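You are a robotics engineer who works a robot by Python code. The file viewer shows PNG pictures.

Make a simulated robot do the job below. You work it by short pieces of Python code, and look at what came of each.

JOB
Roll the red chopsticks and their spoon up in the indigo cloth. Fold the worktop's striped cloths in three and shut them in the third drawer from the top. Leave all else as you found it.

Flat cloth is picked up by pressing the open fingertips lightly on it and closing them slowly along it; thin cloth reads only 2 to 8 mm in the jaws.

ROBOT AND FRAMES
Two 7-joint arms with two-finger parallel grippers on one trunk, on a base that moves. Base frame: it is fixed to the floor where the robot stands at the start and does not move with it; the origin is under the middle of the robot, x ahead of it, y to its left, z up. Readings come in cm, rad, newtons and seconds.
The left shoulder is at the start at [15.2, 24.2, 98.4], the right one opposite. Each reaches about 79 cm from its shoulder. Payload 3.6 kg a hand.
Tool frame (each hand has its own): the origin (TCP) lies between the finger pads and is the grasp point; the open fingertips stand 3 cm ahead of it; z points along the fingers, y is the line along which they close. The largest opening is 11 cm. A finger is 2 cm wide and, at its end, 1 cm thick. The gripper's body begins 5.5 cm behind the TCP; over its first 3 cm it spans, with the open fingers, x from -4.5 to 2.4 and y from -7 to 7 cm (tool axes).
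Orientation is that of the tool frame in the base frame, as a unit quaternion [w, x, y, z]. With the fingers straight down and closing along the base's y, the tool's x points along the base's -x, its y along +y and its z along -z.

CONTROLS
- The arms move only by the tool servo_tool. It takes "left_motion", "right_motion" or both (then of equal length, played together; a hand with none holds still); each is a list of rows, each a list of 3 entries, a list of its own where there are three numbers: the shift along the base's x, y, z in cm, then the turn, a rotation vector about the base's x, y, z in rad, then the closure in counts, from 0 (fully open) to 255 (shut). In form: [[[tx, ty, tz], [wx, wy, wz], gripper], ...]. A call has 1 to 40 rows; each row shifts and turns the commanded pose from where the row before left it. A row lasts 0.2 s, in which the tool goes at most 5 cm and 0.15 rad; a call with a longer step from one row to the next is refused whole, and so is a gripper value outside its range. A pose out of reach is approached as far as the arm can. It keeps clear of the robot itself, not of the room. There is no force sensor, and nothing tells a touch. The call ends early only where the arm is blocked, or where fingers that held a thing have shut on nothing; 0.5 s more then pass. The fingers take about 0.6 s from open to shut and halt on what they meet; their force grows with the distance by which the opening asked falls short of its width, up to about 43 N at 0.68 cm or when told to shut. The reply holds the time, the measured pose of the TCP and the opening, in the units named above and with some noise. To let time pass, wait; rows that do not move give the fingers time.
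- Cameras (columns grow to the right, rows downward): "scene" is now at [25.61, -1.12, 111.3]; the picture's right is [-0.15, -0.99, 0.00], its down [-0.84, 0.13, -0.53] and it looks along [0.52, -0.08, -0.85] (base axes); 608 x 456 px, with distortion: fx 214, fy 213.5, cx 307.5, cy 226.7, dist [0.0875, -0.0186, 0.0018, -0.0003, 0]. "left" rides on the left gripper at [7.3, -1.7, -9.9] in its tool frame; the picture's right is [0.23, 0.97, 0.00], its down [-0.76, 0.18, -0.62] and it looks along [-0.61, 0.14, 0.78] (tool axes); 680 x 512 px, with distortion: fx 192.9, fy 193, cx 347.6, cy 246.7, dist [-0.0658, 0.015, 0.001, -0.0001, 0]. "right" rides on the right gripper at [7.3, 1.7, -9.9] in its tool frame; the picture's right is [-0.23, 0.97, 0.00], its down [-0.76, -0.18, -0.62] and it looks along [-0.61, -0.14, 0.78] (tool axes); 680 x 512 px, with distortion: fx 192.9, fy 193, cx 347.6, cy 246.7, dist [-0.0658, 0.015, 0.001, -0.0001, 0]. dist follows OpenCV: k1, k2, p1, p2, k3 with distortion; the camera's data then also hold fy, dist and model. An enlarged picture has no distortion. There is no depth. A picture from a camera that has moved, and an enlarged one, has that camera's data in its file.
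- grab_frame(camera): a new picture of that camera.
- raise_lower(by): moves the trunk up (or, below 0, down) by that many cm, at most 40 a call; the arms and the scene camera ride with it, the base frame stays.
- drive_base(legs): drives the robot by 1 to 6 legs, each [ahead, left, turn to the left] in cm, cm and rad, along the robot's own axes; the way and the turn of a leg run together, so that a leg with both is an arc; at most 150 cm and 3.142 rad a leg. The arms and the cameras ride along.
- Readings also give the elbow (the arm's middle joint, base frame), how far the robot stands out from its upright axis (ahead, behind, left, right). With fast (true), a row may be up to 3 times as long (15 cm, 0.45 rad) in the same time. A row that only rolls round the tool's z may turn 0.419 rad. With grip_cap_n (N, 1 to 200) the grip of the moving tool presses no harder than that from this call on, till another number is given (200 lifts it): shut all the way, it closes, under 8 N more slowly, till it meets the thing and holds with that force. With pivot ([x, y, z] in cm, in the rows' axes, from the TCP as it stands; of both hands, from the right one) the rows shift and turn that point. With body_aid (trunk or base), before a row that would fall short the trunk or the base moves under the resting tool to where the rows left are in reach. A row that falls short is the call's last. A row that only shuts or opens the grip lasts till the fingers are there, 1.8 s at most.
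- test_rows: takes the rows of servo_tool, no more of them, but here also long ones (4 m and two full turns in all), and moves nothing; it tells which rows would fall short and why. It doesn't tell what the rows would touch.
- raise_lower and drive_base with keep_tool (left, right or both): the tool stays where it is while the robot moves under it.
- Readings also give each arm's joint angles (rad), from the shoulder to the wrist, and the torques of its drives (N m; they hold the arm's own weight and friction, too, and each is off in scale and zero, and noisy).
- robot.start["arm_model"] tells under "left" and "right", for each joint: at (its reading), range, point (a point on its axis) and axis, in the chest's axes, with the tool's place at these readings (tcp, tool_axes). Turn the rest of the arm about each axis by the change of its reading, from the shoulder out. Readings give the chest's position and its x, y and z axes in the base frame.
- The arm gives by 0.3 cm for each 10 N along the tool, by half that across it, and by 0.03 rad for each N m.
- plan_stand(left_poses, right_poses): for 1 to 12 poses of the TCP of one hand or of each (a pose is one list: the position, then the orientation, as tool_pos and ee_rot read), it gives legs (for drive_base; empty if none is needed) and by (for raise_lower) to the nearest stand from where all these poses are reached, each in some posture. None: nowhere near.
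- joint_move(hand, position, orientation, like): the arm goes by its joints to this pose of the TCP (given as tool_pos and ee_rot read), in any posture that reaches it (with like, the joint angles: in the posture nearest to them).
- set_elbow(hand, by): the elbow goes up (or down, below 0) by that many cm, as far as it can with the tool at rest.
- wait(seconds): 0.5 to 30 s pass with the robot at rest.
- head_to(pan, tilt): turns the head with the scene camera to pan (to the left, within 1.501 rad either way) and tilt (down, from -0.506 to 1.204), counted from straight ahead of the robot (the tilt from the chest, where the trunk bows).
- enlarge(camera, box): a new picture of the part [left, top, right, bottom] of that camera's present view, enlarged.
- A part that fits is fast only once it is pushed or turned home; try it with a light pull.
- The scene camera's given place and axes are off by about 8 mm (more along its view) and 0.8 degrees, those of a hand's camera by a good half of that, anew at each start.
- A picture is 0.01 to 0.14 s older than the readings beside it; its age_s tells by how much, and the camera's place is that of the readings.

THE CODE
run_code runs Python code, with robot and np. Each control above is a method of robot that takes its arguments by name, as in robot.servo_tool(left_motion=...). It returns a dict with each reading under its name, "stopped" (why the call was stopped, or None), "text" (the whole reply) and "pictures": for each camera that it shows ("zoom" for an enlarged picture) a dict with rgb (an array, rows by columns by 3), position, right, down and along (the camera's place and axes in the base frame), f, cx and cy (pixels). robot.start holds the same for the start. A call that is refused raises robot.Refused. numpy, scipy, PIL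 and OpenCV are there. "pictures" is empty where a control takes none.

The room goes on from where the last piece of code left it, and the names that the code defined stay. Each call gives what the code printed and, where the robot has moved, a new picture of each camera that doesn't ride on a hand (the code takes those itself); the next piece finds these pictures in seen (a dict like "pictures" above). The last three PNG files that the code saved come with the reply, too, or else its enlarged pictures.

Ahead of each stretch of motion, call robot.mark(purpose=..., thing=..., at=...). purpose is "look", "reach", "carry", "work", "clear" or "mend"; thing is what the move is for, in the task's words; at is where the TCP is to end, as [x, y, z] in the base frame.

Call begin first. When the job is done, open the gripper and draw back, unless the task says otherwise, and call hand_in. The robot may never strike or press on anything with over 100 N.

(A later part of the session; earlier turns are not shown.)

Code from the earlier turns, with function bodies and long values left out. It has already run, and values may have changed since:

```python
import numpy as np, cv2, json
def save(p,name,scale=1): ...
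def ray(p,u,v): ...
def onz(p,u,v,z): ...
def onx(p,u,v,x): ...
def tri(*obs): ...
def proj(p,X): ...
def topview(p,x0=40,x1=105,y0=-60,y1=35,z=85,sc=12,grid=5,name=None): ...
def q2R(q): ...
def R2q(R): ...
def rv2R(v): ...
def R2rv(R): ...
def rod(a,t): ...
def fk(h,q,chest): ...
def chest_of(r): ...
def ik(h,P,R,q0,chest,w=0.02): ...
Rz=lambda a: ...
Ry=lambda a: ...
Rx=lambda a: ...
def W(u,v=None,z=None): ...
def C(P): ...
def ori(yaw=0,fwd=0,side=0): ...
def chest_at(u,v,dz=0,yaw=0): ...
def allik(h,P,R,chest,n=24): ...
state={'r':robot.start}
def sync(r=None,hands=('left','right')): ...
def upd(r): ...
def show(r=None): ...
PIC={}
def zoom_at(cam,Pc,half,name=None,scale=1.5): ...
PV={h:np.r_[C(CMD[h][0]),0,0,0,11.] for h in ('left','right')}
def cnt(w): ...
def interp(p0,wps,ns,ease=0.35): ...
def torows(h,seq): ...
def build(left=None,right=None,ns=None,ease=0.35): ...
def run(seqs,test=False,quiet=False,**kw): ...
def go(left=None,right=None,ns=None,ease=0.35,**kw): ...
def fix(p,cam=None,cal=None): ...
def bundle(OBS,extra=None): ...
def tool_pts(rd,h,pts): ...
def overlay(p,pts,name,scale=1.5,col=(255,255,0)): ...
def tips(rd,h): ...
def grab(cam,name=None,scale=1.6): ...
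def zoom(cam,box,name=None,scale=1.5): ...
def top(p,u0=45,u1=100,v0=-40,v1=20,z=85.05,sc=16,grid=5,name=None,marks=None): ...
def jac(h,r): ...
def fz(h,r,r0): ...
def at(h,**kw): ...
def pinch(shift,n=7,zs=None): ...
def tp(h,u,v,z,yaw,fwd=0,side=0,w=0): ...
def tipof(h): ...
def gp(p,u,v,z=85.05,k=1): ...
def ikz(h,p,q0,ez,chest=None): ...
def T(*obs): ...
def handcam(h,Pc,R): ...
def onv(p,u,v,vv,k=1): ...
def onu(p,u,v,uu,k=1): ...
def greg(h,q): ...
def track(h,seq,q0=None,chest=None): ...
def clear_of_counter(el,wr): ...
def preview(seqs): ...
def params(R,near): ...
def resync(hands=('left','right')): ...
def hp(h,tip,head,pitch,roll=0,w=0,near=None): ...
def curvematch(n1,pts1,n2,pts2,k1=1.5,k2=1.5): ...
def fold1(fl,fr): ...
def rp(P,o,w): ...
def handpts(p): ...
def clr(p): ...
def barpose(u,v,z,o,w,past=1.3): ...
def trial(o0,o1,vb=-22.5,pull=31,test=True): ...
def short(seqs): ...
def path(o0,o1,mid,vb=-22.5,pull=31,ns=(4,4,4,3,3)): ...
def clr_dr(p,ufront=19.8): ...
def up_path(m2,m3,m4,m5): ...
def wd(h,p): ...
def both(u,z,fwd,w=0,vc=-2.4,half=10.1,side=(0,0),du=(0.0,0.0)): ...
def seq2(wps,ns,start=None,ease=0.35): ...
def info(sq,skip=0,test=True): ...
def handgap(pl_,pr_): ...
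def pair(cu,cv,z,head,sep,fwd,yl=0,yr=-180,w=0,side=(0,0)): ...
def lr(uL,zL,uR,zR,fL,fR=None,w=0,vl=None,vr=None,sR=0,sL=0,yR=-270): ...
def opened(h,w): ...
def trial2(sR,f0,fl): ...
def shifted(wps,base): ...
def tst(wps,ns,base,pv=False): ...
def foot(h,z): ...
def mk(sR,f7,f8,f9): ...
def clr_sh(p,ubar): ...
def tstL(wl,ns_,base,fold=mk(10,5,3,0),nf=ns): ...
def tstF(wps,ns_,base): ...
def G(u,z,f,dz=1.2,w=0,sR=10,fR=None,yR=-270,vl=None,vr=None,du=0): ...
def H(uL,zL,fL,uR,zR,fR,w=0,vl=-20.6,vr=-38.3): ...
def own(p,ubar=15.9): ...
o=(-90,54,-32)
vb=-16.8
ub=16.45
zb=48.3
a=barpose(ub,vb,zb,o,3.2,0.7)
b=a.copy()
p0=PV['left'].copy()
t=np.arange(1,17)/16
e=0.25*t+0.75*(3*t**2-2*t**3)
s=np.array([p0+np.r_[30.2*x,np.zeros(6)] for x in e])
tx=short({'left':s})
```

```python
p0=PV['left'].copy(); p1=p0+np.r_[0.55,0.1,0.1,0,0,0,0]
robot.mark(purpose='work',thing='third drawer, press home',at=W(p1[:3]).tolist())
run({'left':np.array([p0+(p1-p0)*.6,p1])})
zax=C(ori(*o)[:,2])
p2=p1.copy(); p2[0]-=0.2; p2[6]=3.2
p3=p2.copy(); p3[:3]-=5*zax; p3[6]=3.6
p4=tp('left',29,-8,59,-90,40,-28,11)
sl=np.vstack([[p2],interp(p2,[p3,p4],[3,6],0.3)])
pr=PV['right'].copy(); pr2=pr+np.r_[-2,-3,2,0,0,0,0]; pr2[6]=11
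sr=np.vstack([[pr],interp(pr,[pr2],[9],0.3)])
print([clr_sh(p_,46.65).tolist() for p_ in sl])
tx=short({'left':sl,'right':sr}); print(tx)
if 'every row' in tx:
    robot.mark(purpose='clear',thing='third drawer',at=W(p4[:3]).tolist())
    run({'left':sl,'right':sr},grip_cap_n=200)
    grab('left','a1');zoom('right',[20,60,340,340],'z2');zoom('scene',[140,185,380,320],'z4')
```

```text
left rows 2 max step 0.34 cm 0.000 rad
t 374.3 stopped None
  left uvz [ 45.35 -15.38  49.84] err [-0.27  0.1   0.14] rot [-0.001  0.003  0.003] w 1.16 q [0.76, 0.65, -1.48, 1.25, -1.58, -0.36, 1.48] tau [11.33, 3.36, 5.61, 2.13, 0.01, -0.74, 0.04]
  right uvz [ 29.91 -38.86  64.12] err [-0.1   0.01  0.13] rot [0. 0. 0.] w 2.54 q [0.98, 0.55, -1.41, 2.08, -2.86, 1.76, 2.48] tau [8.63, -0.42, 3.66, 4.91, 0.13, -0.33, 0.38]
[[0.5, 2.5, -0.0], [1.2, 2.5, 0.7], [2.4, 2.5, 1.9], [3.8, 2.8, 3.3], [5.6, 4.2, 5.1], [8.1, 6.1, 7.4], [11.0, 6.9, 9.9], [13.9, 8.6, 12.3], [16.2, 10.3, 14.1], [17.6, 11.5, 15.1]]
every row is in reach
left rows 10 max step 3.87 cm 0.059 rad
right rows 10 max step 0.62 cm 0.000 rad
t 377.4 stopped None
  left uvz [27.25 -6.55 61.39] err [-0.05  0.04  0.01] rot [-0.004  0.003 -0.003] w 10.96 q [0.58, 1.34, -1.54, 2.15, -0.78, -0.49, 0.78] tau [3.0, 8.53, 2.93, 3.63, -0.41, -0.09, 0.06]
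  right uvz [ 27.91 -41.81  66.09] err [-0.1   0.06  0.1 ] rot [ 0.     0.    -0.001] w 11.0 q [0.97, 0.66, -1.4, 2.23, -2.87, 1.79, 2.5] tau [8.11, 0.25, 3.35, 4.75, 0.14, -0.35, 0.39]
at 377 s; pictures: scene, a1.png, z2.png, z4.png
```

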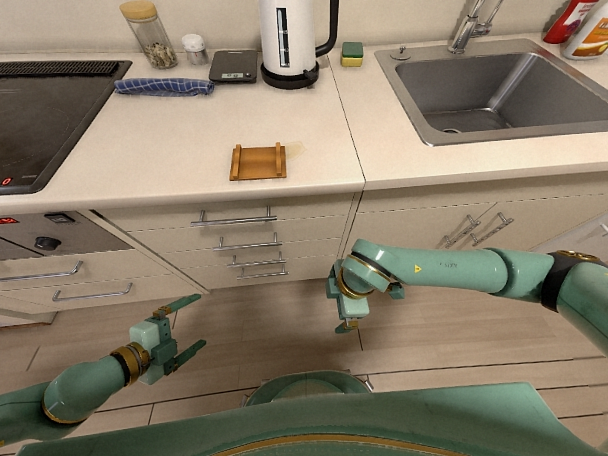

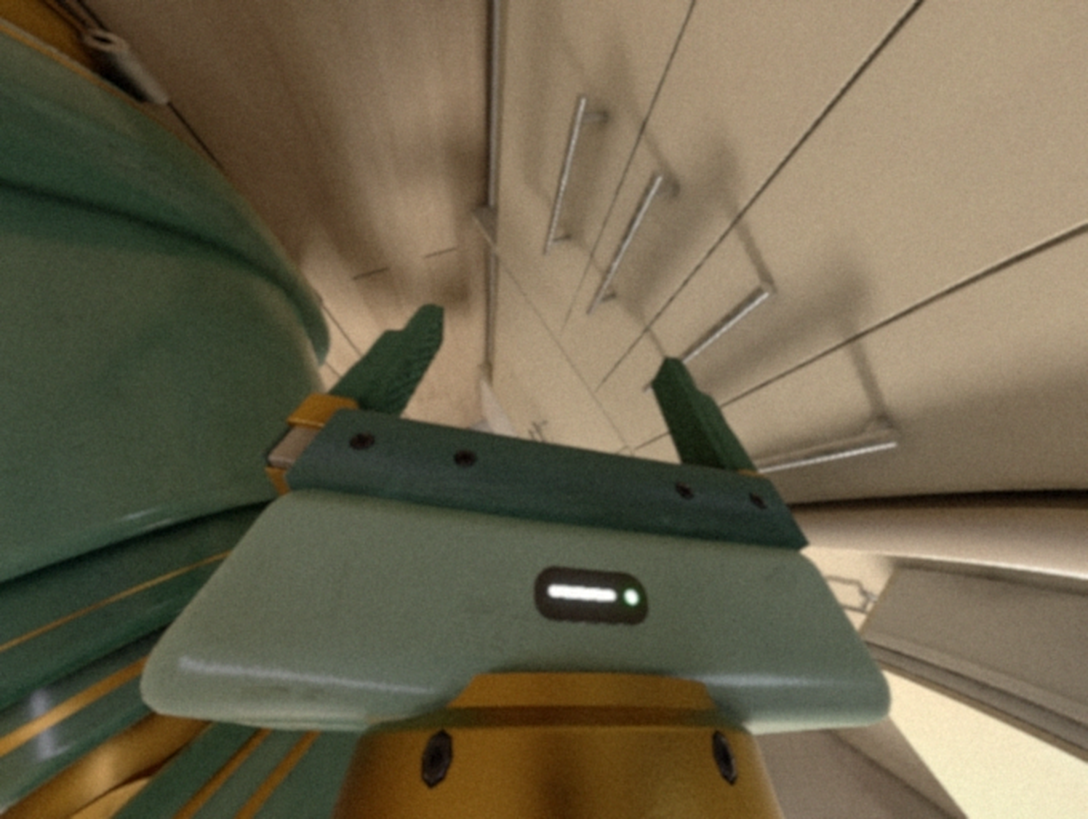

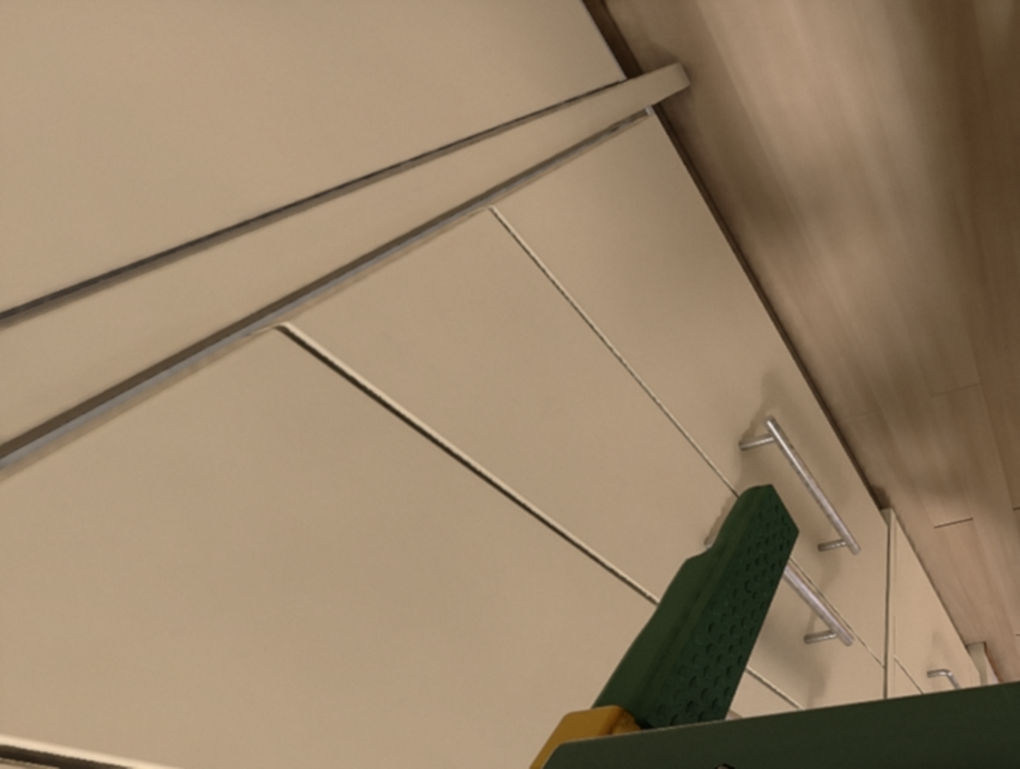

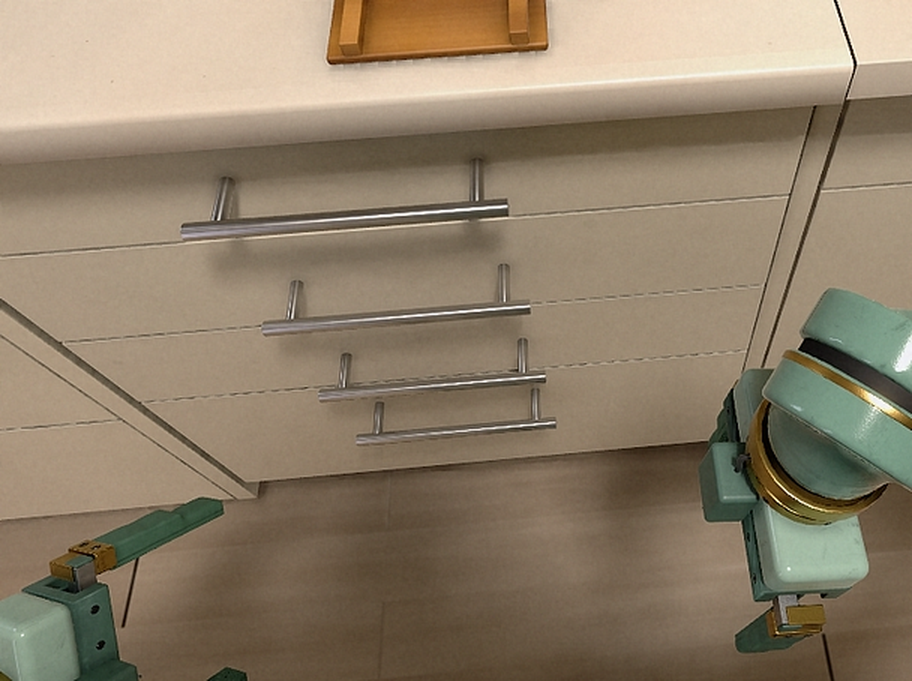

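```python
zoom('scene',[105,50,225,120],'f1');zoom('scene',[100,0,400,200],'f2');zoom('scene',[0,150,160,310],'f3')
p=PIC['z4']
print([gp(p,x,y,z,1.5).tolist() for x,y,z in[(508,207,74.75),(530,307,61.6),(546,376,48.45),(556,423,35.3)]])
```

```text
[[46.91, -28.74, 74.75], [46.77, -28.8, 61.6], [46.77, -28.9, 48.45], [47.24, -28.83, 35.3]]
at 377 s; pictures: f1.png, f2.png, f3.png
```

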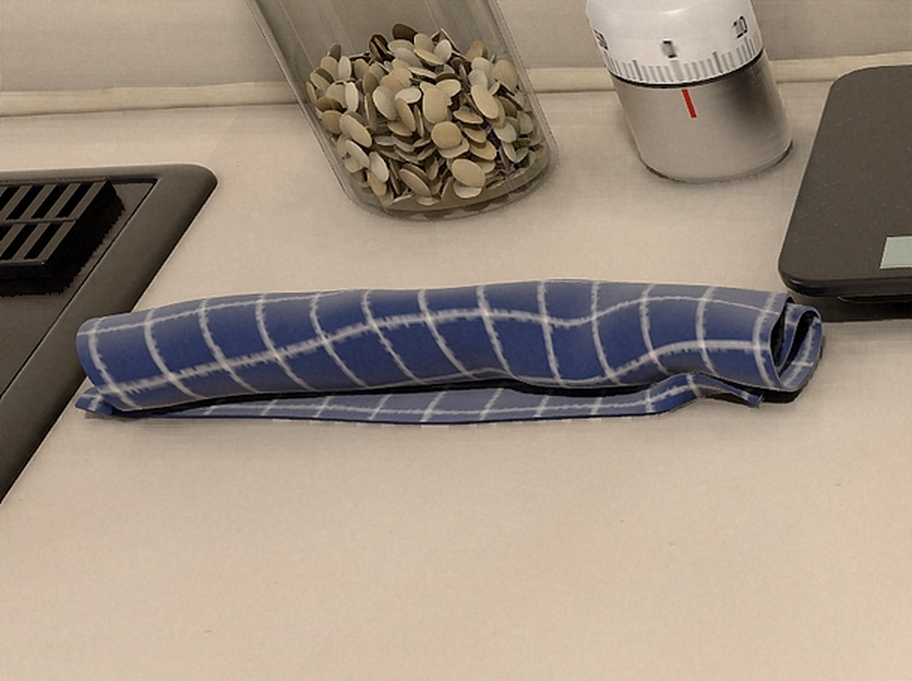

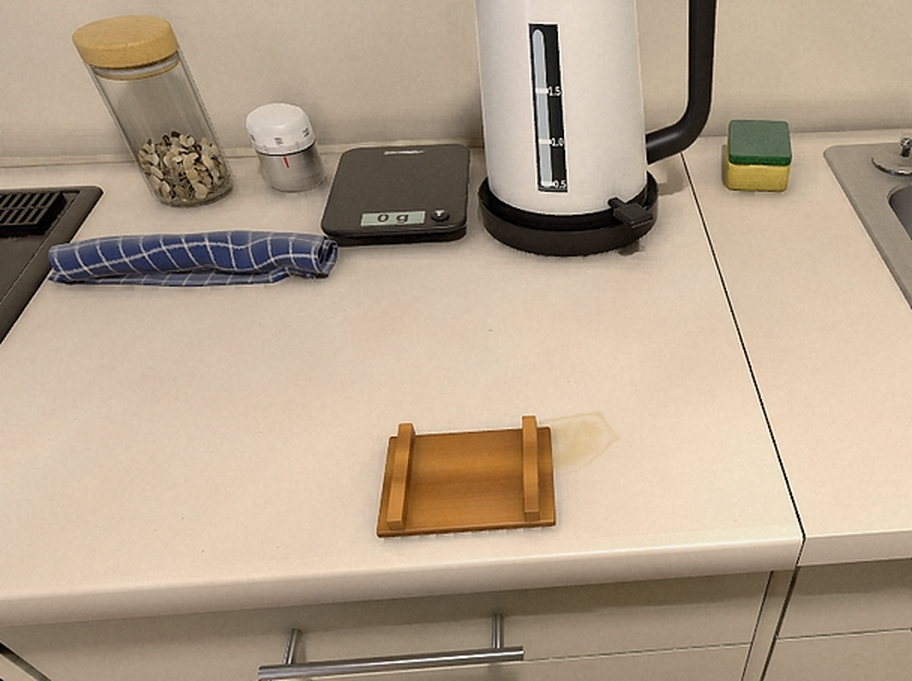

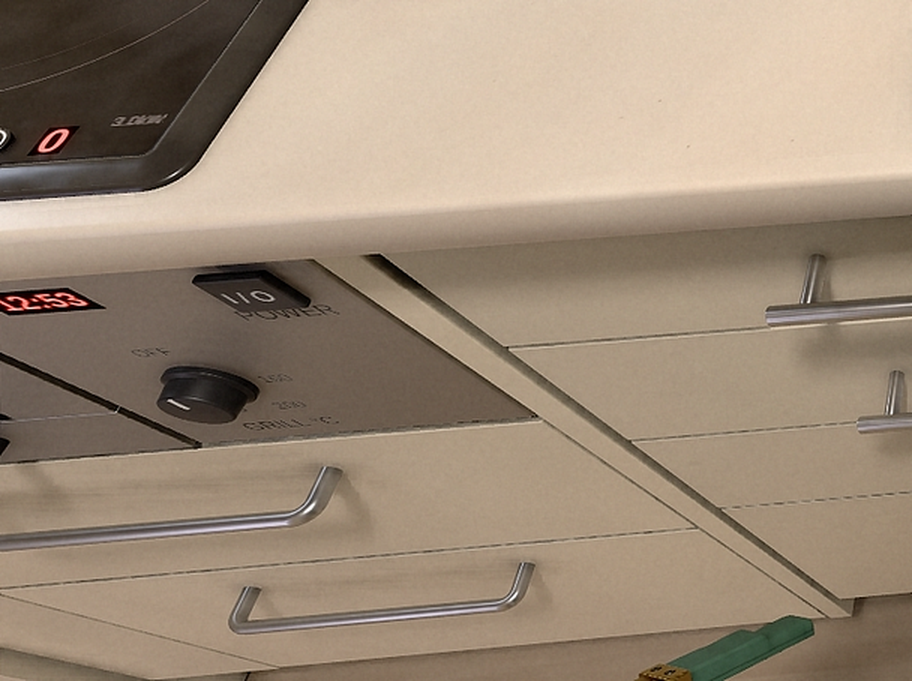

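Request:
hand_in()

```text
Handed in.
```

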